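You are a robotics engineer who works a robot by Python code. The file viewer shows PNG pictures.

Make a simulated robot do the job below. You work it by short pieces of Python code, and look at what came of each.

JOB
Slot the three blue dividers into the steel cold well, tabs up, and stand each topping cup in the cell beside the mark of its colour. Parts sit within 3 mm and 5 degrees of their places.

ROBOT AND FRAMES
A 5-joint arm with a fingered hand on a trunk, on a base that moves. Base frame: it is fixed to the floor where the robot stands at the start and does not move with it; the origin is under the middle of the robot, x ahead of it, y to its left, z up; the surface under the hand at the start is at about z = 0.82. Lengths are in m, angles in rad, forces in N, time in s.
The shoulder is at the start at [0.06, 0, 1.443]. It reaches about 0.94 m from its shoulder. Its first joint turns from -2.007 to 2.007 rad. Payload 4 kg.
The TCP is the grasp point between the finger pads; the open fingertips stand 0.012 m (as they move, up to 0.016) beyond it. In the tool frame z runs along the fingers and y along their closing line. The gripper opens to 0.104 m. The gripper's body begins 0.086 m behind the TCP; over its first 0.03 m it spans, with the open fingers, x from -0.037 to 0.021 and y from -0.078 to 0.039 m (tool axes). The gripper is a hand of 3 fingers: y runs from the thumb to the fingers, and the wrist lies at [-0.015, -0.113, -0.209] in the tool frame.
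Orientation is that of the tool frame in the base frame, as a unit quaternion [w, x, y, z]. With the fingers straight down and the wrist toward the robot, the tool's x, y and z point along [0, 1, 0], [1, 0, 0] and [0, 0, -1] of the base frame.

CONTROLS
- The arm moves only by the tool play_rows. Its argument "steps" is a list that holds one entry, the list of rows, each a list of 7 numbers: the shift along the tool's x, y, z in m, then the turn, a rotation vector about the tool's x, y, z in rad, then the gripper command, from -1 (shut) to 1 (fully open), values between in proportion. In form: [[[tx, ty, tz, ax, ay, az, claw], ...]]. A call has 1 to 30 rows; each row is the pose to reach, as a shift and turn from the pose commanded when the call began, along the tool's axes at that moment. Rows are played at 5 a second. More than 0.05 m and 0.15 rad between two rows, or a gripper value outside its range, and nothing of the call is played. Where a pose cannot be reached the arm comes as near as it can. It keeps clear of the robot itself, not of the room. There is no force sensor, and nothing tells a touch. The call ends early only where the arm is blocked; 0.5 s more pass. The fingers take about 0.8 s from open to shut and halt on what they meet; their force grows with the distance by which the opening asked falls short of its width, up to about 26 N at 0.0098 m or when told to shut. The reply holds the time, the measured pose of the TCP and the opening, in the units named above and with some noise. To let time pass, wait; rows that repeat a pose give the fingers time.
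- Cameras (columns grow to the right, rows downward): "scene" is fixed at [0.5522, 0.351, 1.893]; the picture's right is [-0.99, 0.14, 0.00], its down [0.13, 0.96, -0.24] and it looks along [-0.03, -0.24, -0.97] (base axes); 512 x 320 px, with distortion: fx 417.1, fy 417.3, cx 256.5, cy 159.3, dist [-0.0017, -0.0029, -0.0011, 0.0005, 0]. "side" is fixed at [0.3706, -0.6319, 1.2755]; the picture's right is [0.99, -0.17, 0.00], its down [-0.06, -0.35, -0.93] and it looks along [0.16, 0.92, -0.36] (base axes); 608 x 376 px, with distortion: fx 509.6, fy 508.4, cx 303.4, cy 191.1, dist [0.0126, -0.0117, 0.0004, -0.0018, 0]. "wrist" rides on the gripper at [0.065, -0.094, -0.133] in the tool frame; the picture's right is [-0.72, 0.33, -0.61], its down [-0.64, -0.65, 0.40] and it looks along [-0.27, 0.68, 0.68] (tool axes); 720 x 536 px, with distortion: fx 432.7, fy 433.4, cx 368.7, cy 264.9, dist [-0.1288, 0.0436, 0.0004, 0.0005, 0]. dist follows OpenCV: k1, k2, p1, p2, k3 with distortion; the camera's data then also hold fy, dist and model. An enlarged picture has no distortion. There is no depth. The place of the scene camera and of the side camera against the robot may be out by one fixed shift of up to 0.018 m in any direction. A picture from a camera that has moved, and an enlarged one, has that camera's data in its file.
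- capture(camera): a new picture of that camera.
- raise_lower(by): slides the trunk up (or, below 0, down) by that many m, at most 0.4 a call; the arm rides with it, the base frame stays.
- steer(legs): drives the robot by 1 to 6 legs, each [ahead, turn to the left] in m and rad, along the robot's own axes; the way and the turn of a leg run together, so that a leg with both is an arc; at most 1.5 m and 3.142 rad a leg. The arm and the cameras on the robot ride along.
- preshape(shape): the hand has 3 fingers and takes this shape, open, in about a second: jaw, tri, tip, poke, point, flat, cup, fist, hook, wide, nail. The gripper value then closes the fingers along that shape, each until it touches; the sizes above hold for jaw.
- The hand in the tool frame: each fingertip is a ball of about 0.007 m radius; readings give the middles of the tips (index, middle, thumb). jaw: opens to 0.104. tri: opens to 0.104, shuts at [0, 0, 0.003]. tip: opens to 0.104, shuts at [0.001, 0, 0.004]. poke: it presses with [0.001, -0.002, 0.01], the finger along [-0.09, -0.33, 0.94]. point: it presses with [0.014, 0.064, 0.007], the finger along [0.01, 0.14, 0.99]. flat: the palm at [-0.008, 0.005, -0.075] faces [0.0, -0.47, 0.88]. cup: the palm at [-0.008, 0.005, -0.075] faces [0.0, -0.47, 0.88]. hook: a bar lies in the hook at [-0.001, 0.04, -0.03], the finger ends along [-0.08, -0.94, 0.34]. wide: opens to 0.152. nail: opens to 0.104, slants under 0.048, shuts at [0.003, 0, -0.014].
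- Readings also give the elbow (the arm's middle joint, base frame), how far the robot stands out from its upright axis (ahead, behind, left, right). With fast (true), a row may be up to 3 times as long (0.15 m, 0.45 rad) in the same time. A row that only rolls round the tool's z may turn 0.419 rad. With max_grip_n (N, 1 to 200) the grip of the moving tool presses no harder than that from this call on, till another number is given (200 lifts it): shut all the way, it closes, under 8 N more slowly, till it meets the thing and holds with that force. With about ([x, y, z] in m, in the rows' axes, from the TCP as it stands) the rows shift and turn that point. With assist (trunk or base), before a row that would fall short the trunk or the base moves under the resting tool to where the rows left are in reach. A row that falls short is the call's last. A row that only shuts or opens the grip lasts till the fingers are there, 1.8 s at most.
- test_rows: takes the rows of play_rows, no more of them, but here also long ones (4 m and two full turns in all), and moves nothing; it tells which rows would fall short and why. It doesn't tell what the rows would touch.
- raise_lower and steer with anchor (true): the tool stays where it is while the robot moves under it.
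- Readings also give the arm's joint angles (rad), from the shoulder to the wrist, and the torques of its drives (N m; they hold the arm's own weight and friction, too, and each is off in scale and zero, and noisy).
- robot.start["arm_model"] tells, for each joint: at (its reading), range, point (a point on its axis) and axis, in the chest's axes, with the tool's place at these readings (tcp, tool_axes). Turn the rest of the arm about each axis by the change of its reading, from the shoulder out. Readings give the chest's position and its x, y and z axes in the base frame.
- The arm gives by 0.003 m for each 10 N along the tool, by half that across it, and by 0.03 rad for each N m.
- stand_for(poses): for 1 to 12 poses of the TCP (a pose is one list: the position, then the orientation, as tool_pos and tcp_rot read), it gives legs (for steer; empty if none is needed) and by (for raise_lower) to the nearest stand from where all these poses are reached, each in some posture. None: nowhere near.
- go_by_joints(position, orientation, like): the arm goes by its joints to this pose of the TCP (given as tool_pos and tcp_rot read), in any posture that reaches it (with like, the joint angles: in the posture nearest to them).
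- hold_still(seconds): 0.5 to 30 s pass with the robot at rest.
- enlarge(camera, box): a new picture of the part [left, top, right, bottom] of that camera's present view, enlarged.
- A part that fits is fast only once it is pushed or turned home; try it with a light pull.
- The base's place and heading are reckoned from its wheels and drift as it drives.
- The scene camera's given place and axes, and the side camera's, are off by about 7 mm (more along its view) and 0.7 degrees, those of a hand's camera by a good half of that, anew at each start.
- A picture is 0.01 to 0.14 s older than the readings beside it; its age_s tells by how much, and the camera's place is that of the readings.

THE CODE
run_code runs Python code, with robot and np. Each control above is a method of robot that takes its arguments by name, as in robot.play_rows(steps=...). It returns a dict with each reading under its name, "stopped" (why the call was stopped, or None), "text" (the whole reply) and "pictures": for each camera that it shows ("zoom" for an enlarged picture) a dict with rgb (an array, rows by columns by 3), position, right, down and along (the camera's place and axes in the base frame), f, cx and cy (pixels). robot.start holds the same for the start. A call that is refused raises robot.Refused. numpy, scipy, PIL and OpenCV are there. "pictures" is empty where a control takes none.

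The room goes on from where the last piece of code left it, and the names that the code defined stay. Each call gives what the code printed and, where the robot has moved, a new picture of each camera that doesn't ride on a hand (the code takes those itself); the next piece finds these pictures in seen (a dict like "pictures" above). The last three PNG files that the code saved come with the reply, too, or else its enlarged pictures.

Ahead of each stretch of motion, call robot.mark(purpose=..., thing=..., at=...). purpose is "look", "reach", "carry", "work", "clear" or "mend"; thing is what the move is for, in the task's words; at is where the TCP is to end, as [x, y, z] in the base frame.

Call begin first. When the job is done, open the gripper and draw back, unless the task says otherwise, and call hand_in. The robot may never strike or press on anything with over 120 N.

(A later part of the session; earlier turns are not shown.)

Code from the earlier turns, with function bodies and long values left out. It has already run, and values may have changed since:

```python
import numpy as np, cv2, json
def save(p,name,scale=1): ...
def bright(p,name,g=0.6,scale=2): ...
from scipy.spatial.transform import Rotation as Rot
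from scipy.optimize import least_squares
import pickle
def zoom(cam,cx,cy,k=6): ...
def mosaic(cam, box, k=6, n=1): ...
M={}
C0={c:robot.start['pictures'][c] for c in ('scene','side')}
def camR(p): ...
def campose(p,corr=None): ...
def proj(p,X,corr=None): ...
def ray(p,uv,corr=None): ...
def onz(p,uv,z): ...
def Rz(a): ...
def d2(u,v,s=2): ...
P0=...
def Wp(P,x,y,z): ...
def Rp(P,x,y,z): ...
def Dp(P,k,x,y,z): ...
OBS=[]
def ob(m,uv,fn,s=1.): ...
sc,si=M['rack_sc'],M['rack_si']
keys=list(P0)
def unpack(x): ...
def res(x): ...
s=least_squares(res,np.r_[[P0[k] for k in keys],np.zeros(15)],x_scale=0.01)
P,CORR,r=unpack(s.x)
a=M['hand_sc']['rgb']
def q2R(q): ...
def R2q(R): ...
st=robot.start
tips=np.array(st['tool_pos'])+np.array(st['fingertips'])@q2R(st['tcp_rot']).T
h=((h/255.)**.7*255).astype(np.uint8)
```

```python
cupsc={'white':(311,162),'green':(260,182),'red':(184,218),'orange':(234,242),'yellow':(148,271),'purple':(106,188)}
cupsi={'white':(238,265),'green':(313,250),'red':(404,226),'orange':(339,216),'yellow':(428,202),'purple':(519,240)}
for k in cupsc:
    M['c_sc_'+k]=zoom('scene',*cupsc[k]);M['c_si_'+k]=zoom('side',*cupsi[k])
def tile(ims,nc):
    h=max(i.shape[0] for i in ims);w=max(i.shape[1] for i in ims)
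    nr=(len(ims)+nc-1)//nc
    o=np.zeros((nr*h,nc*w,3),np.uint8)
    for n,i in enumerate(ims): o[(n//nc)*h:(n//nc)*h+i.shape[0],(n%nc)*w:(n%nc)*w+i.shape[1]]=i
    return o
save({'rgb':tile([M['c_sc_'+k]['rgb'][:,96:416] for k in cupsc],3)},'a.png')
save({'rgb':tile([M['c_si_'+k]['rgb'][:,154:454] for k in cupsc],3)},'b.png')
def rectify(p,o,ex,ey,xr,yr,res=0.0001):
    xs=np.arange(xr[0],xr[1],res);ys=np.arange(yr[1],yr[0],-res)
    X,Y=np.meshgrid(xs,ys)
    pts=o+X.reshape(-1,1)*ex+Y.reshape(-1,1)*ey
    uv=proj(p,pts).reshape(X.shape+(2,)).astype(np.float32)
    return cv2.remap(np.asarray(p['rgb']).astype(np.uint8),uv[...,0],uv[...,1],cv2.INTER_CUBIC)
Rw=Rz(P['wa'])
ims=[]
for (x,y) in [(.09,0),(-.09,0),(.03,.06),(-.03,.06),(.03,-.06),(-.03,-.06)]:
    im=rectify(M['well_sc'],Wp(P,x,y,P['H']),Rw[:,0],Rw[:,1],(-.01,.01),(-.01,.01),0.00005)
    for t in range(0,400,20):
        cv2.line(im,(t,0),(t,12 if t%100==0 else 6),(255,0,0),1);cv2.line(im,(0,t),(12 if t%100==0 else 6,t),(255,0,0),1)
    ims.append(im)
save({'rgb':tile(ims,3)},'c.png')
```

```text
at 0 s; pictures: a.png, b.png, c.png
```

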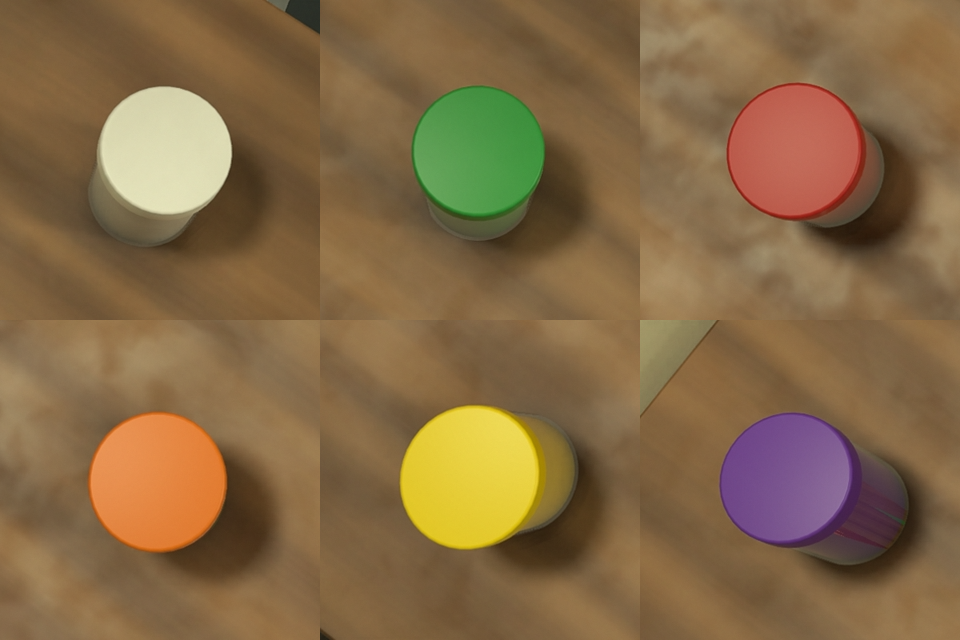

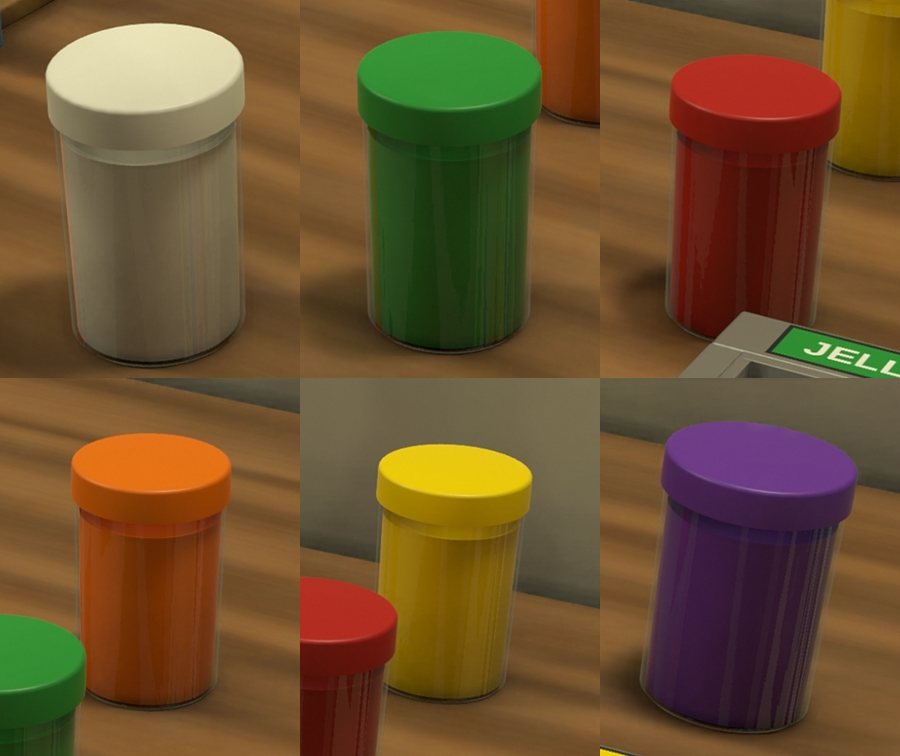

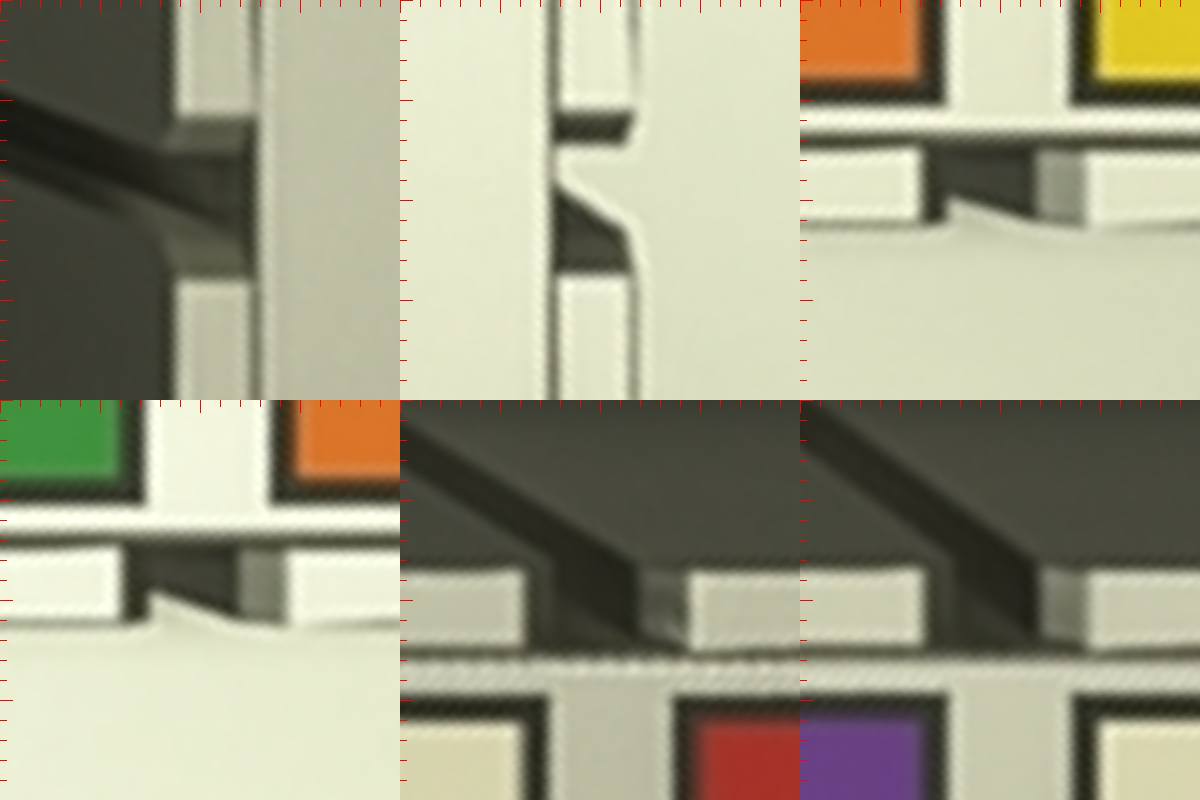

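```python
from scipy.ndimage import map_coordinates, gaussian_filter, gaussian_filter1d
def prep(p,sig=0.8):
    if '_g' not in p:
        a=np.asarray(p['rgb']).astype(np.float32)
        p['_g']=np.stack([gaussian_filter(a[...,i],sig) for i in range(3)],-1)
    return p['_g']
def edge_search(p,uv,n,rng,chan=None,sign=0):
    g=prep(p);ts=np.arange(-rng-1,rng+1.01,0.25)
    pts=uv[:,None,:]+ts[None,:,None]*n[:,None,:]
    H,W=g.shape[:2]
    ok=(pts[...,0].min(1)>1)&(pts[...,0].max(1)<W-2)&(pts[...,1].min(1)>1)&(pts[...,1].max(1)<H-2)
    pr=np.stack([map_coordinates(g[...,i],[pts[...,1],pts[...,0]],order=1,mode='nearest') for i in range(3)],-1)
    d=gaussian_filter1d(pr,2,axis=1,order=1)*4
    if chan is None: m=np.linalg.norm(d,axis=2)
    else:
        m=d@np.array(chan,float); m=np.abs(m) if sign==0 else m*sign
    m=m*np.exp(-0.5*(ts/(rng*1.5))**2)[None]
    i=m[:,4:-4].argmax(1)+4;k=np.arange(len(uv))
    a,b,c=m[k,i-1],m[k,i],m[k,i+1]
    ok&=(b>=a)&(b>=c)
    off=np.where(np.abs(a-2*b+c)>1e-9,0.5*(a-c)/np.minimum(a-2*b+c,-1e-9),0).clip(-1,1)
    return ts[i]+off*.25,b,ok
def cyl_sil(p,c,z0,z1,r,R=np.eye(3),n=60):
    # outline points of a short cylinder: far half of the top rim, near half of the bottom rim
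    o=campose(p)[0];th=np.linspace(0,2*np.pi,n,endpoint=False)
    e=np.stack([np.cos(th),np.sin(th),0*th],1)@R.T;t=np.stack([-np.sin(th),np.cos(th),0*th],1)@R.T
    top=c+R[:,2]*z1+e*r;bot=c+R[:,2]*z0+e*r
    near=((o-top)*e).sum(1)>0
    return np.where(near[:,None],bot,top),t,near
def fit_edges(fn,x0,views,rngs=(8,4,2.5),prior=None,minmag=2,verbose=True):
    # fn(x,p)->(pts,tangents)
    x=np.array(x0,float)
    for rng in rngs:
        data=[]
        for p in views:
            r_=fn(x,p);X,T=r_[0],r_[1]
            if len(X)==0: continue
            uv=proj(p,X);t=proj(p,X+T*1e-4)-uv;t/=np.linalg.norm(t,axis=1,keepdims=True)
            n=np.stack([t[:,1],-t[:,0]],1)
            off,mag,ok=edge_search(p,uv,n,rng*p.get('rs',1),p.get('chan'))
            ok&=mag>minmag
            if len(r_)>2 and r_[2] is not None: ok&=r_[2]
            data.append((p,uv+off[:,None]*n,n,ok))
        def rs(x):
            o=[(((proj(p,fn(x,p)[0])-q)*n).sum(1)/p.get('sig',1))[ok] for p,q,n,ok in data]
            if prior is not None:o.append(prior(x))
            return np.concatenate(o)
        s=least_squares(rs,x,loss='cauchy',f_scale=max(0.6,rng/5),x_scale=1e-3,diff_step=None)
        x=s.x
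    if verbose:
        print('  edge fit:',[(p['cam'],int(ok.sum()),round(float(np.median(np.abs(((proj(p,fn(x,p)[0])-q)*n).sum(1)[ok]))),2) if ok.any() else None) for p,q,n,ok in data])
    return x
def overlay(p,pts,col=(255,0,255),img=None,g=0.75,scale=1):
    im=img if img is not None else cv2.resize(((np.asarray(p['rgb'])/255.)**g*255).astype(np.uint8),None,fx=scale,fy=scale,interpolation=cv2.INTER_CUBIC)
    for u in proj(p,pts):
        if np.all(np.abs(u)<1e4): cv2.circle(im,(int(round(((u[0]+.5)*scale-.5)*16)),int(round(((u[1]+.5)*scale-.5)*16))),16,col,-1,cv2.LINE_AA,4)
    return im
lid_sc={'white':(166,150),'green':(158,151),'red':(155,151),'orange':(158,161),'yellow':(150,157),'purple':(147,159)}
lid_si={'white':(145,66),'green':(149,69),'red':(155,85),'orange':(151,86),'yellow':(155,92),'purple':(160,78)}
def tri(rays):
    A=np.zeros((3,3));b=np.zeros(3)
    for o,d in rays: Q=np.eye(3)-np.outer(d,d);A+=Q;b+=Q@o
    return np.linalg.solve(A,b)
def toT(X): return Rz(P['wa']).T@np.array(X)
CUP={};ims=[]
for k in cupsc:
    a,b=M['c_sc_'+k],M['c_si_'+k]
    c=tri([ray(a,(lid_sc[k][0]+96,lid_sc[k][1])),ray(b,(lid_si[k][0]+154,lid_si[k][1]))])
    def fn(x,p):
        X,T,near=cyl_sil(p,x[:3],-x[4],-0.0004,x[3]);return X,T
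    x=fit_edges(fn,np.r_[c,.0265,.011],[a,b],rngs=(5,3,2))
    CUP[k]=x;print(k,c.round(4),x.round(4),toT(x[:3]).round(3))
    ims.append(overlay(b,fn(x,b)[0])[:,154:454])
save({'rgb':tile(ims,3)},'a.png')
for uv in [(185.5,44.5),(459,219),(38,230)]: print('table',toT(onz(dict(C0['scene'],cam='scene'),uv,.82)).round(3))
print('well',toT(Wp(P,0,0,0)),'rack',[toT(Dp(P,k,0,0,0)).round(4) for k in 'abc'])
```

```text
edge fit: [('scene', 60, 0.11), ('side', 60, 0.19)]
white [0.39   0.1278 0.8995] [0.39   0.1275 0.9    0.0268 0.012 ] [0.204 0.356 0.9  ]
  edge fit: [('scene', 60, 0.35), ('side', 60, 0.18)]
green [0.5233 0.1603 0.8993] [0.5232 0.1599 0.8999 0.0267 0.0121] [0.281 0.47  0.9  ]
  edge fit: [('scene', 60, 0.12), ('side', 60, 0.2)]
red [0.7148 0.2217 0.8996] [0.715  0.2212 0.8999 0.0268 0.0121] [0.382 0.644 0.9  ]
  edge fit: [('scene', 60, 0.15), ('side', 60, 0.14)]
orange [0.6035 0.297  0.8989] [0.6035 0.2971 0.9003 0.0264 0.0125] [0.248 0.625 0.9  ]
  edge fit: [('scene', 60, 0.14), ('side', 56, 0.23)]
yellow [0.8105 0.3337 0.8993] [0.8105 0.3336 0.9002 0.0266 0.0123] [0.377 0.791 0.9  ]
  edge fit: [('scene', 60, 0.09), ('side', 60, 0.15)]
purple [0.8987 0.1273 0.8992] [0.8988 0.1267 0.8997 0.0267 0.0121] [0.581 0.697 0.9  ]
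table [0.685 0.252 0.82 ]
table [-0.186  0.253  0.82 ]
table [0.682 0.882 0.82 ]
well [0.52276139 0.45383274 0.82002503] rack [array([-0.0316,  0.4063,  0.8269]), array([-0.0313,  0.4513,  0.8269]), array([-0.0311,  0.4962,  0.8269])]
at 0 s; pictures: a.png
```

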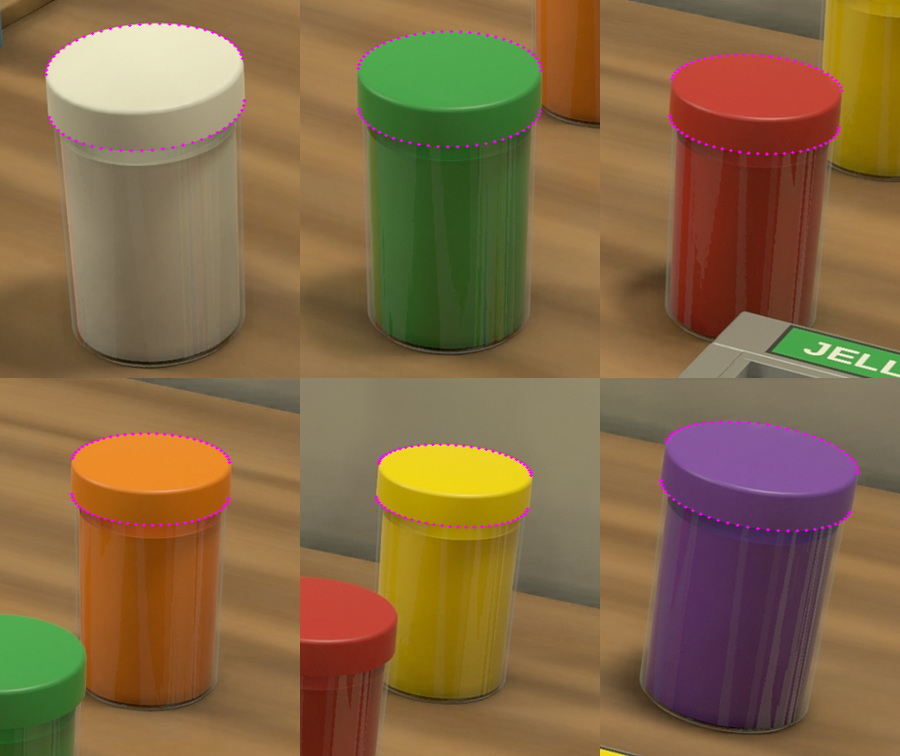

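```python
AM=robot.start['arm_model']
JI=[0,1,3,5,6]
q0=np.array(AM['at'])[JI];pts0=np.array(AM['point'])[JI];ax0=np.array(AM['axis'])[JI];ax0/=np.linalg.norm(ax0,axis=1,keepdims=True)
QR=np.array(AM['range'])[JI]
def orth(R): u,s,vt=np.linalg.svd(R);return u@vt
Rt0=orth(np.array(AM['tool_axes']).T);pt0=np.array(AM['tcp'])
def fk(q,full=False):
    R=np.eye(3);t=np.zeros(3);js=[]
    for i in range(5):
        js.append(R@pts0[i]+t)
        Ri=Rot.from_rotvec(ax0[i]*(q[i]-q0[i])).as_matrix()
        t=t+R@(pts0[i]-Ri@pts0[i]);R=R@Ri
    return (R@pt0+t,R@Rt0,js) if full else (R@pt0+t,R@Rt0)
a_t=Rt0.T@ax0[4];w_t=Rt0.T@(pts0[3]-pt0)
print(a_t,w_t)
print(fk(q0)[0]+st['chest position'],st['tool_pos'],Rot.from_matrix(Rt0.T@q2R(st['tcp_rot'])).as_rotvec())
r=robot.capture(camera='wrist');print({k:v for k,v in r.items() if k!='pictures'})
for rows in ([[0,0,0,0,0,0,1]],[[0.02,0,0,0,0,0,1]],[[0.005,0,0,0,0,0,1]],[[0,0,0,0,0,0.02,1]],[[0,0,0,0,0,0.1,1]],[[0,0,0,0,0,0.3,1]]):
    r=robot.test_rows(steps=[rows]);print(rows,{k:v for k,v in r.items() if k!='pictures'})
```

```text
[3.15831968e-05 6.01827001e-01 7.98626483e-01] [-0.01509546 -0.11350254 -0.20917871]
[0.1387 0.2723 0.9556] [0.1384, 0.2735, 0.9563] [ 0.00043377 -0.00095661 -0.00056502]
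{'stopped': None, 'text': 'taken', 'taken': ''}
[[0, 0, 0, 0, 0, 0, 1]] {'stopped': None, 'text': 'every row is in reach\nfingertips at the last pose, as now bent (base frame): [[0.152, 0.324, 0.981], [0.168, 0.319, 0.98], [0.119, 0.226, 0.926]]', 'every row is in reach': '', 'fingertips at the last pose, as now bent (base frame)': [[0.152, 0.324, 0.981], [0.168, 0.319, 0.98], [0.119, 0.226, 0.926]]}
[[0.02, 0, 0, 0, 0, 0, 1]] {'stopped': None, 'text': 'would fall short: row 1 (row 1: joint 4 at its end (1 is at the shoulder); short by 0.019 m and 0.0 rad; no clear posture reaches the last pose from here; with assist the robot looks for a place from which the rows are in reach)\nfingertips at the last pose, as now bent (base frame): [[0.133, 0.331, 0.982], [0.15, 0.326, 0.981], [0.1, 0.233, 0.927]]', 'would fall short': 'row 1 (row 1: joint 4 at its end (1 is at the shoulder); short by 0.019 m and 0.0 rad; no clear posture reaches the last pose from here; with assist the robot looks for a place from which the rows are in reach)', 'fingertips at the last pose, as now bent (base frame)': [[0.133, 0.331, 0.982], [0.15, 0.326, 0.981], [0.1, 0.233, 0.927]]}
[[0.005, 0, 0, 0, 0, 0, 1]] {'stopped': None, 'text': 'every row is in reach\nfingertips at the last pose, as now bent (base frame): [[0.147, 0.326, 0.982], [0.164, 0.321, 0.98], [0.114, 0.228, 0.926]]', 'every row is in reach': '', 'fingertips at the last pose, as now bent (base frame)': [[0.147, 0.326, 0.982], [0.164, 0.321, 0.98], [0.114, 0.228, 0.926]]}
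[[0, 0, 0, 0, 0, 0.02, 1]] {'stopped': None, 'text': 'every row is in reach\nfingertips at the last pose, as now bent (base frame): [[0.153, 0.324, 0.981], [0.169, 0.319, 0.98], [0.118, 0.226, 0.926]]', 'every row is in reach': '', 'fingertips at the last pose, as now bent (base frame)': [[0.153, 0.324, 0.981], [0.169, 0.319, 0.98], [0.118, 0.226, 0.926]]}
[[0, 0, 0, 0, 0, 0.1, 1]] {'stopped': None, 'text': 'would fall short: row 1 (row 1: joint 4 at its end (1 is at the shoulder); short by 0.001 m and 0.087 rad; no clear posture reaches the last pose from here; with assist the robot looks for a place from which the rows are in reach)\nfingertips at the last pose, as now bent (base frame): [[0.158, 0.322, 0.981], [0.173, 0.316, 0.979], [0.114, 0.228, 0.927]]', 'would fall short': 'row 1 (row 1: joint 4 at its end (1 is at the shoulder); short by 0.001 m and 0.087 rad; no clear posture reaches the last pose from here; with assist the robot looks for a place from which the rows are in reach)', 'fingertips at the last pose, as now bent (base frame)': [[0.158, 0.322, 0.981], [0.173, 0.316, 0.979], [0.114, 0.228, 0.927]]}
[[0, 0, 0, 0, 0, 0.3, 1]] {'stopped': None, 'text': 'would fall short: row 1 (row 1: joint 4 at its end (1 is at the shoulder); short by 0.001 m and 0.297 rad; no clear posture reaches the last pose from here; with assist the robot looks for a place from which the rows are in reach)\nfingertips at the last pose, as now bent (base frame): [[0.168, 0.317, 0.98], [0.182, 0.309, 0.977], [0.104, 0.234, 0.928]]', 'would fall short': 'row 1 (row 1: joint 4 at its end (1 is at the shoulder); short by 0.001 m and 0.297 rad; no clear posture reaches the last pose from here; with assist the robot looks for a place from which the rows are in reach)', 'fingertips at the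 last pose, as now bent (base frame)': [[0.168, 0.317, 0.98], [0.182, 0.309, 0.977], [0.104, 0.234, 0.928]]}
at 0 s; pictures: scene, side
```

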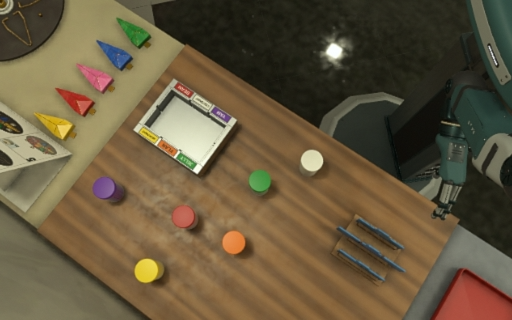

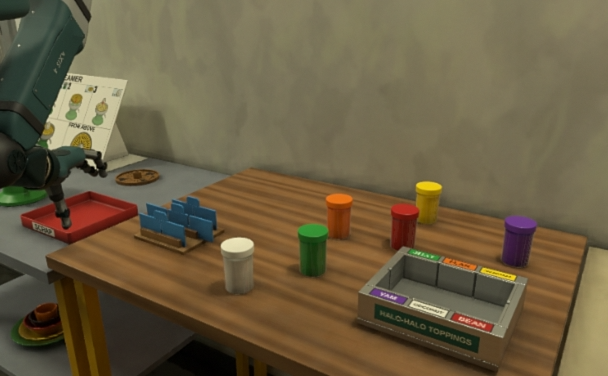

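```python
DV=dict(th=.0014,dh=.0444,sl=.0618,ll=.0917,tw=.0172,tc=.004,tabh=.017)
def div_edges(kind,D=None):
    D=D or DV
    h=D['dh'];L=D['ll'] if kind=='L' else D['sl'];tw,tc,T=D['tw'],D['tc'],h+D['tabh']
    # (x0,z0,x1,z1, outward normal)
    E=[(-L,0,-L,h,(-1,0)),(L,0,L,h,(1,0)),(-tw,h,-tw,T-tc,(-1,0)),(tw,h,tw,T-tc,(1,0)),(-tw+tc,T,tw-tc,T,(0,1))]
    if kind=='L': E+=[(-L,0,L,0,(0,-1)),(-L,h,-.035,h,(0,1)),(.035,h,L,h,(0,1))]
    else: E+=[(-L,0,-.005,0,(0,-1)),(.005,0,L,0,(0,-1)),(-L,h,-tw,h,(0,1)),(tw,h,L,h,(0,1))]
    return E
def div_pts(kind,o_loc,D=None,n=14,sil_only=True):
    # silhouette points in the divider's frame, seen from o_loc
    D=D or DV;th=D['th'];X=[];T=[];N=[]
    for x0,z0,x1,z1,nn in div_edges(kind,D):
        nn=np.array([nn[0],0,nn[1]],float)
        ln0=np.hypot(x1-x0,z1-z0)
        m=n if not(abs(x0)<.02 and abs(x1)<.02) else n//2
        u=(np.arange(m)+1)/(m+1)
        for sy in (-1,1):
            p=np.stack([x0+(x1-x0)*u,0*u+sy*th,z0+(z1-z0)*u],1)
            mid=np.array([(x0+x1)/2,0,(z0+z1)/2])
            v1=(o_loc-mid)@nn>0;v2=o_loc[1]*sy>0
            if v1!=v2:
                t=np.array([x1-x0,0,z1-z0])/ln0
                X.append(p);T.append(np.tile(t,(m,1)));N.append(np.tile(nn+np.array([0,sy,0]),(m,1)))
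    # short cross edges at the top and bottom corners
    L=D['ll'] if kind=='L' else D['sl']
    for sx in(-1,1):
        for z,sz in((D['dh'],1),(0,-1)):
            v1=(o_loc[0]-sx*L)*sx>0;v2=(o_loc[2]-z)*sz>0
            if v1!=v2:
                X.append(np.array([[sx*L,y*th,z] for y in(-.3,0,.3)]));T.append(np.tile([0,1.,0],(3,1)));N.append(np.tile([sx,0,sz],(3,1)))
    return np.concatenate(X),np.concatenate(T),np.concatenate(N)
def blueness(p,uv):
    g=prep(p);v=np.stack([map_coordinates(g[...,i],[uv[:,1],uv[:,0]],order=1,mode='nearest') for i in range(3)],-1)
    return (v[:,2]-v[:,0])/(v.sum(1)/3+8)
def div_valid(p,X,T,N,d=3.):
    uv=proj(p,X);t=proj(p,X+T*1e-4)-uv;t/=np.linalg.norm(t,axis=1,keepdims=True)
    n=np.stack([t[:,1],-t[:,0]],1);nn=proj(p,X+N*1e-4)-uv
    n*=np.sign((n*nn).sum(1))[:,None]
    return (blueness(p,uv-n*d)>0.25)&(blueness(p,uv+n*d)<0.15)
def divpose(x): return x[:3],Rz(x[3])@Rot.from_rotvec([x[4],x[5],0]).as_matrix()
def div_fn(kind,xref,D=None,d=3.):
    c0,R0=divpose(xref);cache={}
    def fn(x,p):
        c,R=divpose(x);k=id(p)
        if k not in cache: cache[k]=div_pts(kind,R0.T@(campose(p)[0]-c0),D)
        X,T,N=cache[k]
        Xw,Tw,Nw=c+X@R.T,T@R.T,N@R.T
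        return Xw,Tw,div_valid(p,Xw,Tw,Nw,d*p.get('rs',1))
    return fn
RACK={k:np.r_[Dp(P,k,0,0,0),P['ra']+P[k+'a'],0,0] for k in 'abc'}
KIND={'a':'S','b':'L','c':'S'}
views=[M['rack_sc'],M['rack_si']]
dk=['th','dh','sl','ll','tw','tabh']
def fn_all(x,p):
    D=dict(DV);D.update(dict(zip(dk,x[18:])))
    Xs=[];Ts=[];Vs=[]
    for i,k in enumerate('abc'):
        c0,R0=divpose(RACK[k]);c,R=divpose(x[6*i:6*i+6])
        X,T,N=div_pts(KIND[k],R0.T@(campose(p)[0]-c0),D)
        Xs.append(c+X@R.T);Ts.append(T@R.T);Vs.append(div_valid(p,c+X@R.T,T@R.T,N@R.T,2.5))
    return np.concatenate(Xs),np.concatenate(Ts),np.concatenate(Vs)
x0=np.r_[np.concatenate([RACK[k] for k in 'abc']),[DV[k] for k in dk]]
x=fit_edges(fn_all,x0,views,rngs=(2.5,2),prior=lambda x:(x-x0)/np.r_[np.tile([.002,.002,.002,.02,.03,.005],3),[.001]*6])
print(x[:18].reshape(3,6).round(4),dict(zip(dk,x[18:].round(5))))
ims=[]
for p in views:
    X,T,V=fn_all(x,p);ims.append(overlay(p,X[V],scale=2))
save({'rgb':ims[0]},'a.png');save({'rgb':ims[1]},'b.png')
c,R=divpose(RACK['b'])
im=rectify(M['rack_si'],c-R[:,1]*.0014,R[:,0],R[:,2],(-.1,.1),(-.005,.07),0.000125)
save({'rgb':((im/255.)**.7*255)},'c.png')
```

```text
edge fit: [('scene', 153, 0.1), ('side', 150, 0.09)]
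[[ 2.493e-01  3.218e-01  8.262e-01 -7.390e-01 -4.900e-03 -1.600e-03]
 [ 2.796e-01  3.551e-01  8.263e-01 -7.390e-01 -3.800e-03 -2.700e-03]
 [ 3.098e-01  3.884e-01  8.261e-01 -7.395e-01 -3.000e-03  5.000e-04]] {'th': np.float64(0.00134), 'dh': np.float64(0.04555), 'sl': np.float64(0.06172), 'll': np.float64(0.09164), 'tw': np.float64(0.01701), 'tabh': np.float64(0.01695)}
at 0 s; pictures: a.png, b.png, c.png
```

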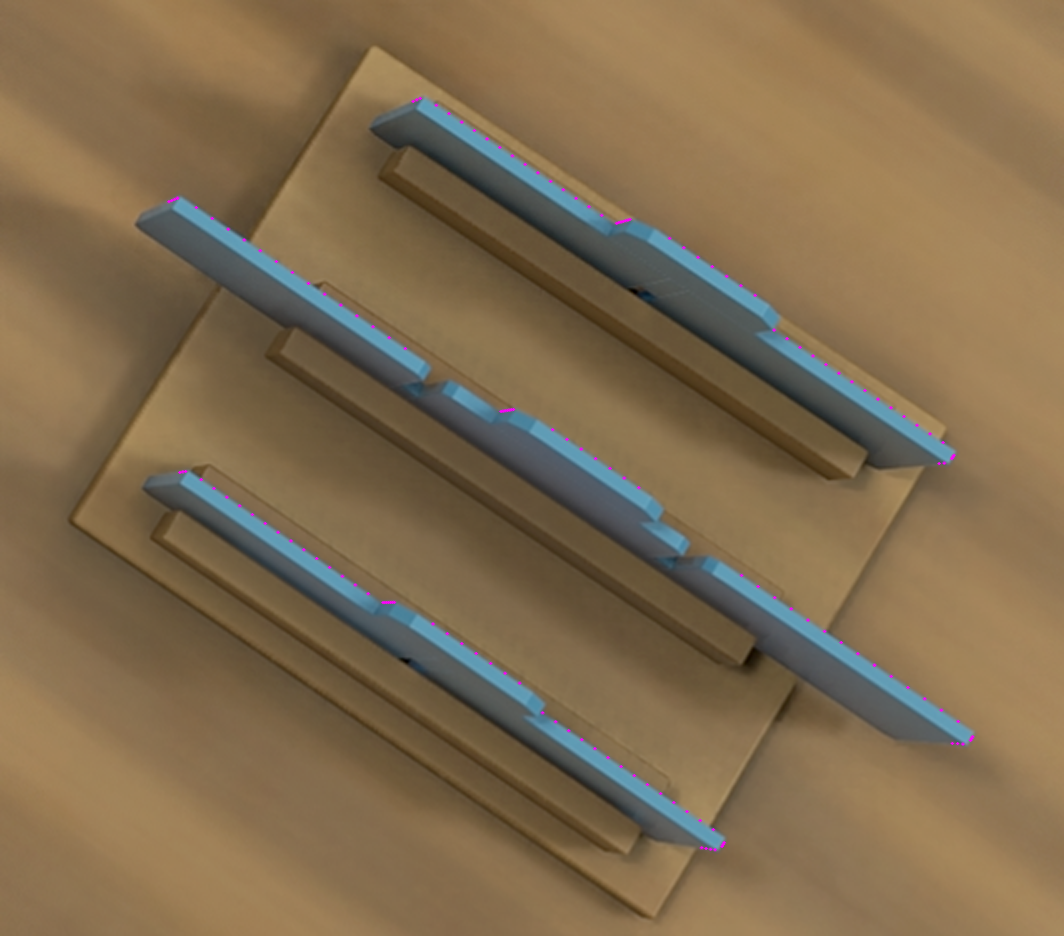

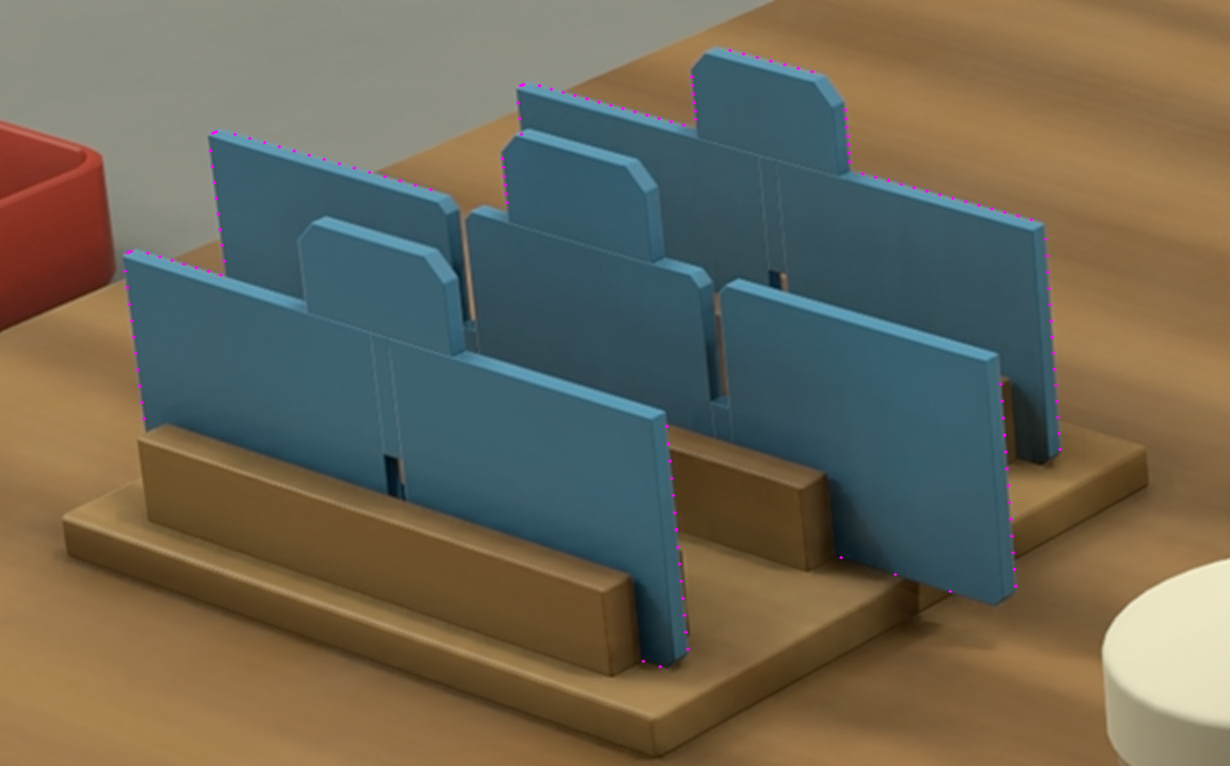

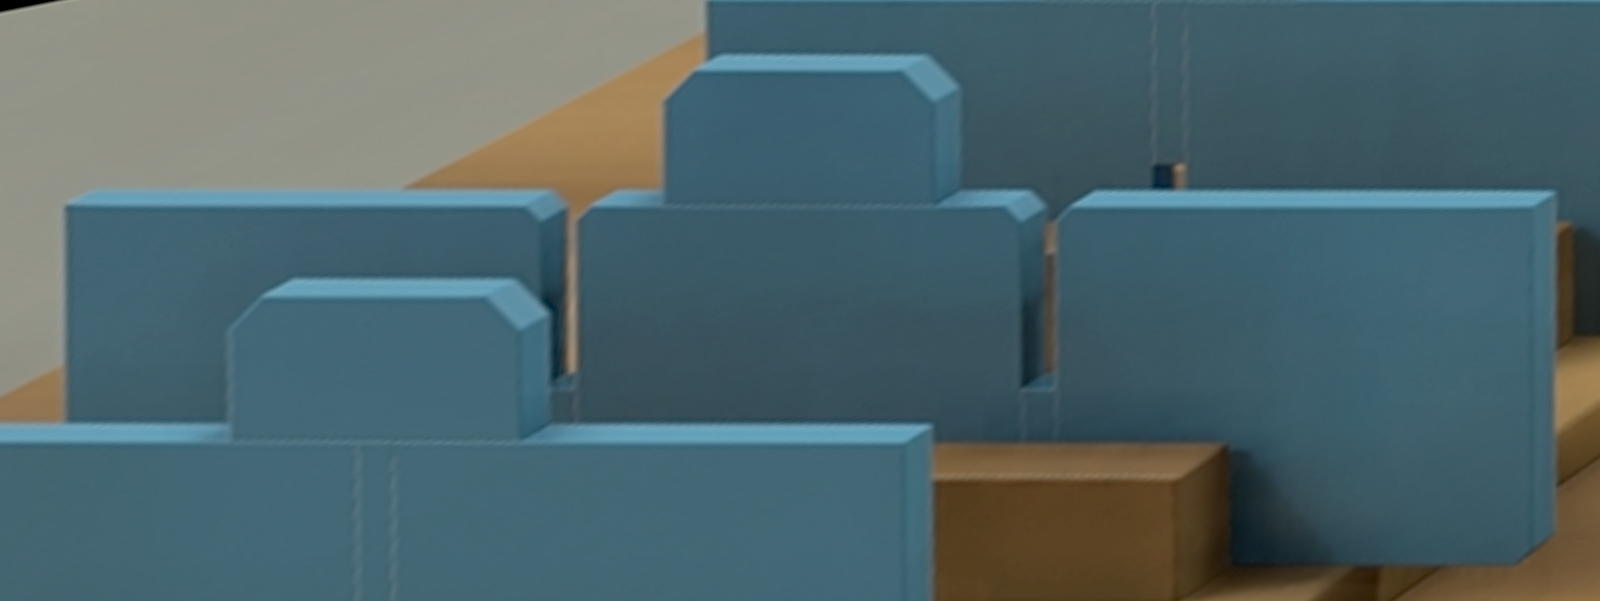

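```python
DV.update(th=.00145,dh=.045,sl=.06175,ll=.0917,tw=.017,tabh=.017)
for i,k in enumerate('abc'):
    RACK[k]=np.r_[x[6*i:6*i+2],.8266,-.7393,0,0]
# offset of the camera world against the robot's frame, from the fingertips
hs,hc=M['hand_si'],M['hand_sc']
mid=tri([ray(hs,(698/1.4,283/1.4)),ray(hc,(1142/1.4-609,385/1.4))]);idx=tri([ray(hs,(628/1.4,277/1.4)),ray(hc,(1218/1.4-609,398/1.4))])
print(idx-tips[0],mid-tips[1]); DELTA=((idx-tips[0])+(mid-tips[1]))/2
def H(p,R): T=np.eye(4);T[:3,:3]=R;T[:3,3]=p;return T
inv=np.linalg.inv
def Ry(a): return Rot.from_rotvec([0,a,0]).as_matrix()
def rv(R): return Rot.from_matrix(R).as_rotvec()
SH=np.array([.06,0.]);az0=np.arctan2(ax0[1][1],ax0[1][0])-np.pi/2;th0=np.arccos(ax0[4][2])
Rfix=(Rz(az0)@Ry(th0)).T@Rt0
def Rof(az,th,ro): return Rz(az)@Ry(th)@Rz(ro-q0[4])@Rfix
def mk(p,th,ro):
    # tool pose in the robot's own frame from place, pitch of the roll axis, and roll
    lat=(Rof(0,th,ro)@w_t)[1];v=np.array(p[:2])-SH
    az=np.arctan2(v[1],v[0])+np.arcsin(lat/np.linalg.norm(v))
    return H(p,Rof(az,th,ro))
def par(T):
    a=T[:3,:3]@a_t;th=np.arccos(a[2]/np.linalg.norm(a));az=np.arctan2(a[1],a[0])
    Q=(Rz(az)@Ry(th)).T@T[:3,:3]@Rfix.T
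    return az,th,np.arctan2(Q[1,0],Q[0,0])+q0[4]
L1=np.linalg.norm(pts0[2]-pts0[1]);L2=np.linalg.norm(pts0[3]-pts0[2])
def joints(T,cz=None):
    cz=cz or S['cz'];az,th,ro=par(T);w=T[:3,3]+T[:3,:3]@w_t
    r=np.linalg.norm(w[:2]-SH);h=w[2]-cz;D=np.hypot(r,h)
    if D>L1+L2: return np.array([-az,np.nan,np.nan,np.nan,ro]),D
    e=np.arccos((D*D-L1*L1-L2*L2)/(2*L1*L2));u=np.arctan2(r,h)-np.arctan2(L2*np.sin(e),L1+L2*np.cos(e))
    def ang(v): return np.arctan2(v@np.array([np.cos(az0),np.sin(az0),0]),v[2])%(2*np.pi)
    u0=ang(pts0[2]-pts0[1]);f0=ang(pts0[3]-pts0[2])
    return np.array([-az-(-az0-q0[0]),u-u0+q0[1],e-(f0-u0)+q0[2],(th-u-e)-(th0-f0)+q0[3],ro]),D
S=dict(cz=1.443,grip=1.)
S['WB']=H(DELTA,np.eye(3))   # robot's own frame -> camera world
S['OB']=np.eye(4)            # robot's own frame -> reckoned base frame
T0=H(st['tool_pos'],q2R(st['tcp_rot']));az,th,ro=par(T0)
S['cmd']=mk((np.array(st['tool_pos'])+pt0+[0,0,1.443])/2,th,ro)
print('check',joints(S['cmd']),q0,rv(S['cmd'][:3,:3].T@T0[:3,:3]),L1,L2)
WA=P['wa'];WT=H([0,0,0],Rz(WA))
def baseT(WB=None):
    WB=S['WB'] if WB is None else WB;B=inv(WT)@WB
    return np.array([B[0,3],B[1,3],np.arctan2(B[1,0],B[0,0])])
def WB_of(b): return WT@H([b[0],b[1],S['WB'][2,3]],Rz(b[2]))
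def arc(b,l,t):
    ch=l*np.sinc(t/2/np.pi);return b+np.array([ch*np.cos(b[2]+t/2),ch*np.sin(b[2]+t/2),t])
def grasp_plate(WB,xd,loc):
    # tool pose (robot frame) with the closing line along the plate's normal; loc = TCP in the plate's frame
    c,R=divpose(xd);BW=inv(WB);p=(BW@np.r_[c+R@np.array(loc),1])[:3];Rb=BW[:3,:3]@R
    s=least_squares(lambda v:(Rb.T@mk(p,*v)[:3,1])[[0,2]],[2.4,0.])
    T=mk(p,*s.x);z=Rb.T@T[:3,2]
    return T,np.degrees(np.arctan2(-z[0],-z[2]))
b0=baseT();print('base',b0)
b1=arc(b0,-.235,-1.17);print('S1',b1,np.degrees(b1[2]))
T,phi=grasp_plate(WB_of(b1),RACK['b'],[0,0,.056]);print(phi,joints(T))
def stand_line(TW):
    # point and direction (table frame) of the line on which the shoulder must stand
    T=inv(WT)@TW;w=T[:3,3]+T[:3,:3]@w_t;a=(T[:3,:3]@a_t)[:2]
    return w[:2],a/np.linalg.norm(a)
def plan_arc(b,TW,dsh):
    w,a=stand_line(TW);goal=w+a*(dsh-w[1])/a[1]
    def f(v):
        e=arc(b,*v);return e[:2]+.06*np.array([np.cos(e[2]),np.sin(e[2])])-goal
    s=least_squares(f,[goal[0]-b[0],0.]);return s.x,arc(b,*s.x)
WELL=H(Wp(P,0,0,P['fl']),Rz(WA))
def Hd(xd): return H(*divpose(xd))
G=inv(WB_of(b1)@T)@Hd(RACK['b'])
leg,b2=plan_arc(b1,WELL@inv(G),0.0);print('S2',leg,b2,np.degrees(b2[2]),joints(inv(WB_of(b2))@WELL@inv(G)))
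for k in 'ac':
    T,phi=grasp_plate(WB_of(b2),RACK[k],[.017,0,.047]);print(k,phi,joints(T))
    G=inv(WB_of(b2)@T)@Hd(RACK[k])
    for sx in(-.03,.03):
        TW=WELL@H([sx,0,0],Rz(-np.pi/2))@inv(G)
        leg,b3=plan_arc(b2,TW,-0.03);print('   S3',sx,leg,b3,np.degrees(b3[2]),joints(inv(WB_of(b3))@TW))
```

```text
[-0.0087125  -0.01449501 -0.00189017] [-0.00875625 -0.01563521 -0.00186965]
check (array([-1.23250132,  1.75096805,  2.2472015 , -2.0003555 ,  0.04807952]), np.float64(0.36781060404746757)) [-1.23255  1.75214  2.24572 -2.0005   0.04922] [-1.36585027e-05 -1.68483819e-04  2.43970338e-04] 0.3414536864642115 0.35664147263042756
base [ 0.00363415 -0.01703055  0.73565246]
S1 [-0.21567702 -0.05032257 -0.43434754] -24.886280682684074
-10.888612153076537 (array([-1.75588247,  1.47261905,  1.53405105, -0.53413543, -0.30946438]), np.float64(0.5517049584380144))
S2 [0.59829372 0.94209617] [ 0.3603472  -0.02917267  0.50774863] 29.091853620435174 (array([-0.81743384,  1.43177558,  1.78827021, -0.74751111, -0.30946438]), np.float64(0.49305750370078927))
a 44.58298976945528 (array([-1.80930528,  1.69321934,  1.37027709, -0.88742444,  1.02246001]), np.float64(0.5848320393592904))
   S3 -0.03 [-0.38394968 -1.23214865] [ 0.00233944  0.00976118 -0.72440002] -41.505063970896295 (array([-1.47430515,  1.73154648,  1.15825755, -0.71373203,  1.02246001]), np.float64(0.6218728477838664))
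   S3 0.03 [-0.32025732 -1.29618414] [ 0.06497591  0.01255507 -0.78843551] -45.174027016695426 (array([-1.53834063,  1.73154649,  1.1582575 , -0.713732  ,  1.02246001]), np.float64(0.6218728555820632))
c 35.63873456247955 (array([-1.71756469,  1.70615456,  1.10652889, -0.53533197,  0.87235913]), np.float64(0.6298656151056836))
   S3 -0.03 [-0.48742867 -1.17312868] [-0.09817991  0.00704149 -0.66538005] -38.123468769224395 (array([-1.32354458,  1.84397691,  0.71255699, -0.27918241,  0.87235913]), np.float64(0.6765872191881533))
   S3 0.03 [-0.42431397 -1.20459881] [-0.03699103  0.00850832 -0.69685017] -39.92657395890076 (array([-1.35501471,  1.8439769 ,  0.71255699, -0.27918242,  0.87235913]), np.float64(0.6765872188672435))
at 0 s; pictures: none, as the robot has not moved
```

```python
LOG=[]
def read(r,tag=''):
    S['last']=r
    OB=H([r['chest position'][0],r['chest position'][1],0],np.eye(3))
    ca=np.array(r['chest axes']);yaw=np.arctan2(ca[0][1]-ca[1][0],ca[0][0]+ca[1][1])
    S.setdefault('obs',[]).append([OB[0,3],OB[1,3],yaw]);m=np.mean(S['obs'],0)
    S['OB']=H([m[0],m[1],0],Rz(m[2]));S['cz']=r['chest position'][2]
    Tm=inv(S['OB'])@H(r['tool_pos'],q2R(r['tcp_rot']));S['meas']=Tm
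    S['tips']=np.array(r['fingertips'])
    LOG.append(dict(tag=tag,r={k:v for k,v in r.items() if k!='pictures'},cmd=S['cmd'].copy(),meas=Tm))
    print(tag,'t',r['t'],'stopped',r['stopped'],'gap',r['finger_gap'],'| meas-cmd mm',((Tm[:3,3]-S['cmd'][:3,3])*1e3).round(1),'mrad',(rv(Tm[:3,:3]@S['cmd'][:3,:3].T)*1e3).round(1),'cz',S['cz'],'q',np.array(r['joint angles'])[JI])
    extra=[k for k in r if k not in ('stopped','text','pictures','t','tool_pos','tcp_rot','finger_gap','shape','fingertips','joint angles','joint torques','elbow','trunk travel left (down, up)','robot x, y, heading','stands out','chest position','chest axes')]
    if extra: print({k:r[k] for k in extra})
    return r
def toO(pW): return [round(float(v),4) for v in (S['OB']@inv(S['WB'])@np.r_[pW[:3],1])[:3]]
def drive(legs):
    OB0=S['OB'].copy();r=robot.steer(legs=[[float(a),float(b)] for a,b in legs])
    S['obs']=[];read(r,'steer');S['WB']=S['WB']@inv(OB0)@S['OB']
    print('base (table frame)',baseT().round(4),np.degrees(baseT()[2]).round(2),'stands out',r['stands out']);return r
def g_of(gap): return float(np.clip(2*gap/.104-1,-1,1))
def rows_of(Ts,gs):
    Ci=inv(S['cmd']);return [[*map(float,(Ci@T)[:3,3]),*map(float,rv((Ci@T)[:3,:3])),float(g)] for T,g in zip(Ts,gs)]
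def play(Ts,gs=None,tag='',test=True,**kw):
    if gs is None: gs=S['grip']
    if np.isscalar(gs): gs=[gs]*len(Ts)
    assert len(Ts)<=30,len(Ts)
    rows=rows_of(Ts,gs)
    if test:
        t=robot.test_rows(steps=[rows])
        if 'every row is in reach' not in t['text']: raise RuntimeError(t['text'])
    r=robot.play_rows(steps=[rows],**kw)
    S['cmd']=Ts[-1].copy();S['grip']=gs[-1]
    return read(r,tag)
def path(way,vmax=.04,wmax=.12,acc=.014,vend=None,round_=.04):
    # way: tool poses (robot frame) after the present one; corners are rounded, rows stay on the arm's reach
    Ts=[S['cmd']]+list(way)
    V=[np.r_[T[:3,3],par(T)[1:]] for T in Ts]
    def pol(v): d=v[:2]-SH;return np.r_[np.arctan2(d[1],d[0]),np.linalg.norm(d),v[2:]]
    def car(u): return np.r_[SH+u[1]*np.array([np.cos(u[0]),np.sin(u[0])]),u[2:]]
    def dist(a,b): return max(np.linalg.norm(a[:3]-b[:3]),np.linalg.norm(a[3:]-b[3:])*vmax/wmax)
    U=[pol(v) for v in V];dense=[U[0]]
    rr=round_ if not np.isscalar(round_) else [round_]*len(U)
    prev=U[0]
    for i in range(1,len(U)):
        if i<len(U)-1:
            d0=dist(V[i-1],V[i]);d1=dist(V[i],V[i+1])
            r0,r1=(rr[i-1],rr[i-1]) if np.isscalar(rr[i-1]) else rr[i-1]
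            a=U[i]+(U[i-1]-U[i])*min(r0/d0,.5 if i>1 else .9);b=U[i]+(U[i+1]-U[i])*min(r1/d1,.5 if i<len(U)-2 else .9)
            dense+=[prev+(a-prev)*t for t in np.linspace(0,1,60)[1:]]
            dense+=[(1-t)**2*a+2*t*(1-t)*U[i]+t*t*b for t in np.linspace(0,1,40)[1:]];prev=b
        else: dense+=[prev+(U[i]-prev)*t for t in np.linspace(0,1,60)[1:]]
    D=np.array([car(u) for u in dense]);TT=[mk(d[:3],d[3],d[4]) for d in D]
    ds=[max(np.linalg.norm(a[:3,3]-b[:3,3]),np.linalg.norm(rv(a[:3,:3].T@b[:3,:3]))*vmax/wmax,1e-9) for a,b in zip(TT[:-1],TT[1:])]
    s=np.r_[0,np.cumsum(ds)];L=s[-1];vend=acc/2 if vend is None else vend
    ss=np.linspace(0,L,800);v=np.minimum(vmax,np.minimum(np.sqrt((acc/2)**2+2*acc*ss),np.sqrt(vend**2+2*acc*.7*(L-ss))))
    tt=np.r_[0,np.cumsum(np.diff(ss)/((v[1:]+v[:-1])/2))];n=max(1,int(np.ceil(tt[-1])))
    sk=np.interp(np.arange(1,n+1)/n*tt[-1],tt,ss)
    out=[]
    for k in sk:
        d=np.array([np.interp(k,s,D[:,j]) for j in range(5)]);out.append(mk(d[:3],d[3],d[4]))
    return out
def up(T,dz): T=T.copy();T[2,3]+=dz;return T
def ramp(n,g1,f0=0.,f1=.8):
    return list(S['grip']+(g1-S['grip'])*np.clip((np.arange(1,n+1)/n-f0)/(f1-f0),0,1))
# wrist pictures at the start, for the hand camera's calibration
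W0=dict(img=mosaic('wrist',[250,290,490,530],k=3),full=dict(robot.capture(camera='wrist')['pictures']['wrist'],cam='wrist'),meas=T0,tips=np.array(st['fingertips']))
S['OB']=np.eye(4)
robot.mark(purpose='reach',thing='long blue divider',at=toO(RACK['b'][:3]+[0,0,.056]))
r=drive([[-.235,-1.17]])
```

```text
steer t 3.3 stopped None gap 0.1035 | meas-cmd mm [-0.8 -0.4  0.5] mrad [-0.  -2.4 -2. ] cz 1.4437 q [-1.23   1.752  2.244 -2.     0.049]
base (table frame) [-0.2194 -0.0506 -0.4206] -24.1 stands out [0.286, 0.286, 0.39, 0.326]
at 3 s; pictures: scene, side, 061_zoom.png, 062_zoom.png, 063_zoom.png
```

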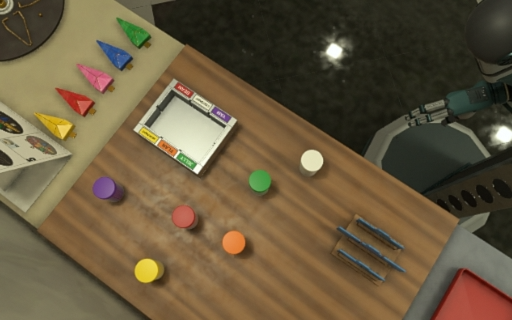

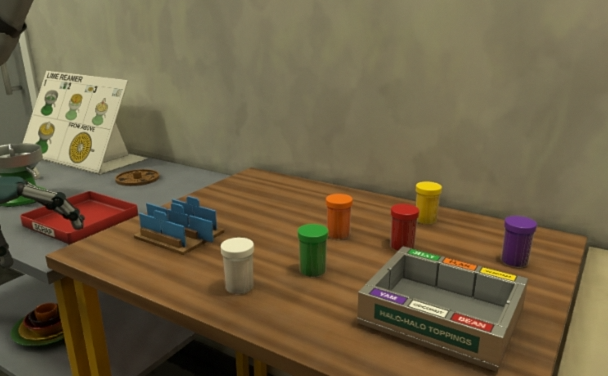

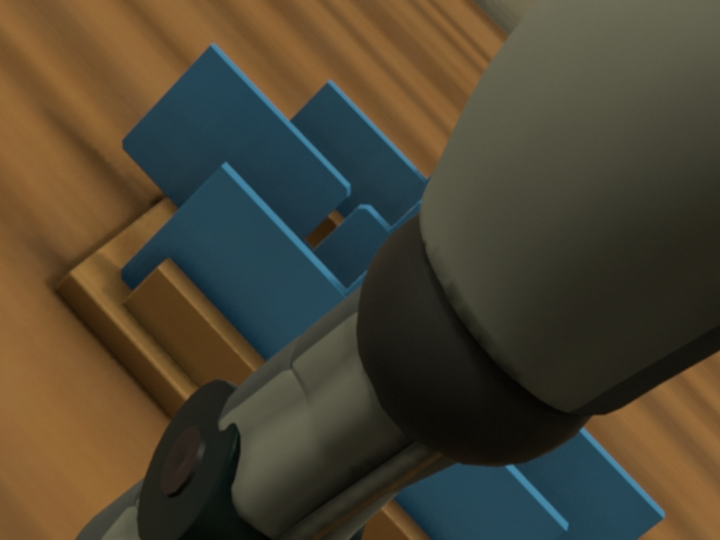

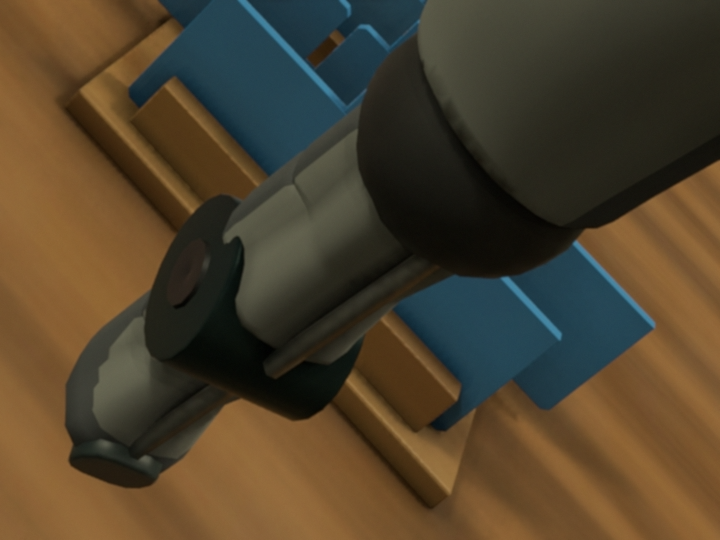

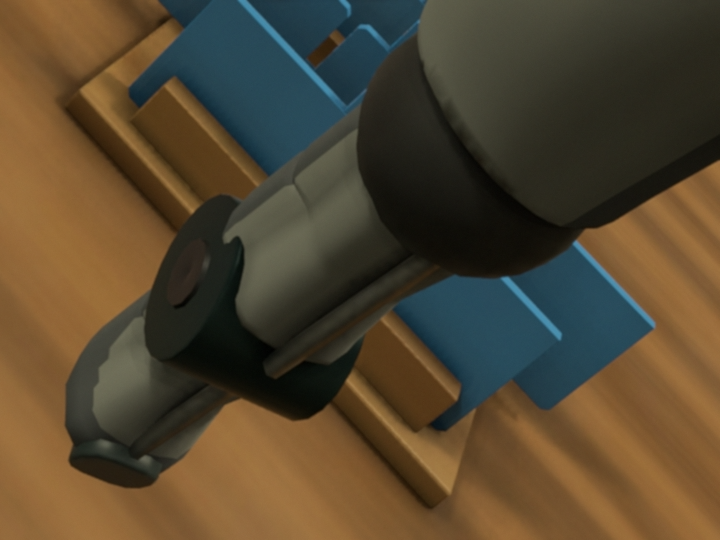

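```python
def wfull():
    return dict(robot.capture(camera='wrist')['pictures']['wrist'],cam='wrist')
W1=dict(full=wfull(),meas=S['meas'].copy(),tips=S['tips'].copy(),WB=S['WB'].copy())
W1['sc']=mosaic('scene',[395,80,480,140])
Tg,phi=grasp_plate(S['WB'],RACK['b'],[0.002,0,.057]);print(phi,joints(Tg))
Th=up(Tg,.030)
az,th,ro=par(Th)
via=up(Th,.05)
Ts=path([via,Th],round_=[(.1,.04)])
print(len(Ts),[round(T[2,3],3) for T in Ts])
robot.mark(purpose='reach',thing='long blue divider',at=toO((S['WB']@Tg)[:3,3]))
r=play(Ts,ramp(len(Ts),g_of(.028)),'hover L')
def uv_of(cam,X): return proj(dict(C0[cam],cam=cam),X)[0]
def tcpW(): return S['WB']@S['meas']
def look_hand(name):
    p=tcpW()[:3,3]
    D=dict(meas=S['meas'].copy(),tips=S['tips'].copy(),WB=S['WB'].copy(),full=wfull())
    D['sc']=zoom('scene',*uv_of('scene',p));D['si']=zoom('side',*uv_of('side',p))
    OBSV[name]=D;return D
OBSV={'W0':W0,'W1':W1}
def draw_tips(p,T,tips,g=.7,scale=2):
    im=overlay(p,np.zeros((0,3)),g=g,scale=scale)
    for t in tips@T[:3,:3].T+T[:3,3]:
        u=(proj(p,t)[0]+.5)*scale-.5;rr=p['f']*.007/((t-campose(p)[0])@campose(p)[1][:,2])*scale
        cv2.circle(im,(int(u[0]*16),int(u[1]*16)),int(rr*16),(255,0,0),1,cv2.LINE_AA,4)
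    return im
D=look_hand('hovL')
save({'rgb':draw_tips(D['sc'],tcpW(),S['tips'])},'a.png');save({'rgb':draw_tips(D['si'],tcpW(),S['tips'])},'b.png');save(D['full'],'c.png',1.5)
```

```text
-11.312712327550821 (array([-1.73306144,  1.47265803,  1.5325447 , -0.53449997, -0.32101009]), np.float64(0.552026841473718))
12 [np.float64(0.956), np.float64(0.957), np.float64(0.958), np.float64(0.959), np.float64(0.961), np.float64(0.962), np.float64(0.963), np.float64(0.962), np.float64(0.956), np.float64(0.943), np.float64(0.926), np.float64(0.915)]
hover L t 6.1 stopped None gap 0.0299 | meas-cmd mm [-0.6 -0.5  0.9] mrad [-2.7  2.3 -5.4] cz 1.4437 q [-1.731  1.384  1.62  -0.532 -0.316]
{"joints allow a turn about the tool's z of": [0.0, 0.0]}
at 6 s; pictures: scene, side, a.png, b.png, c.png
```

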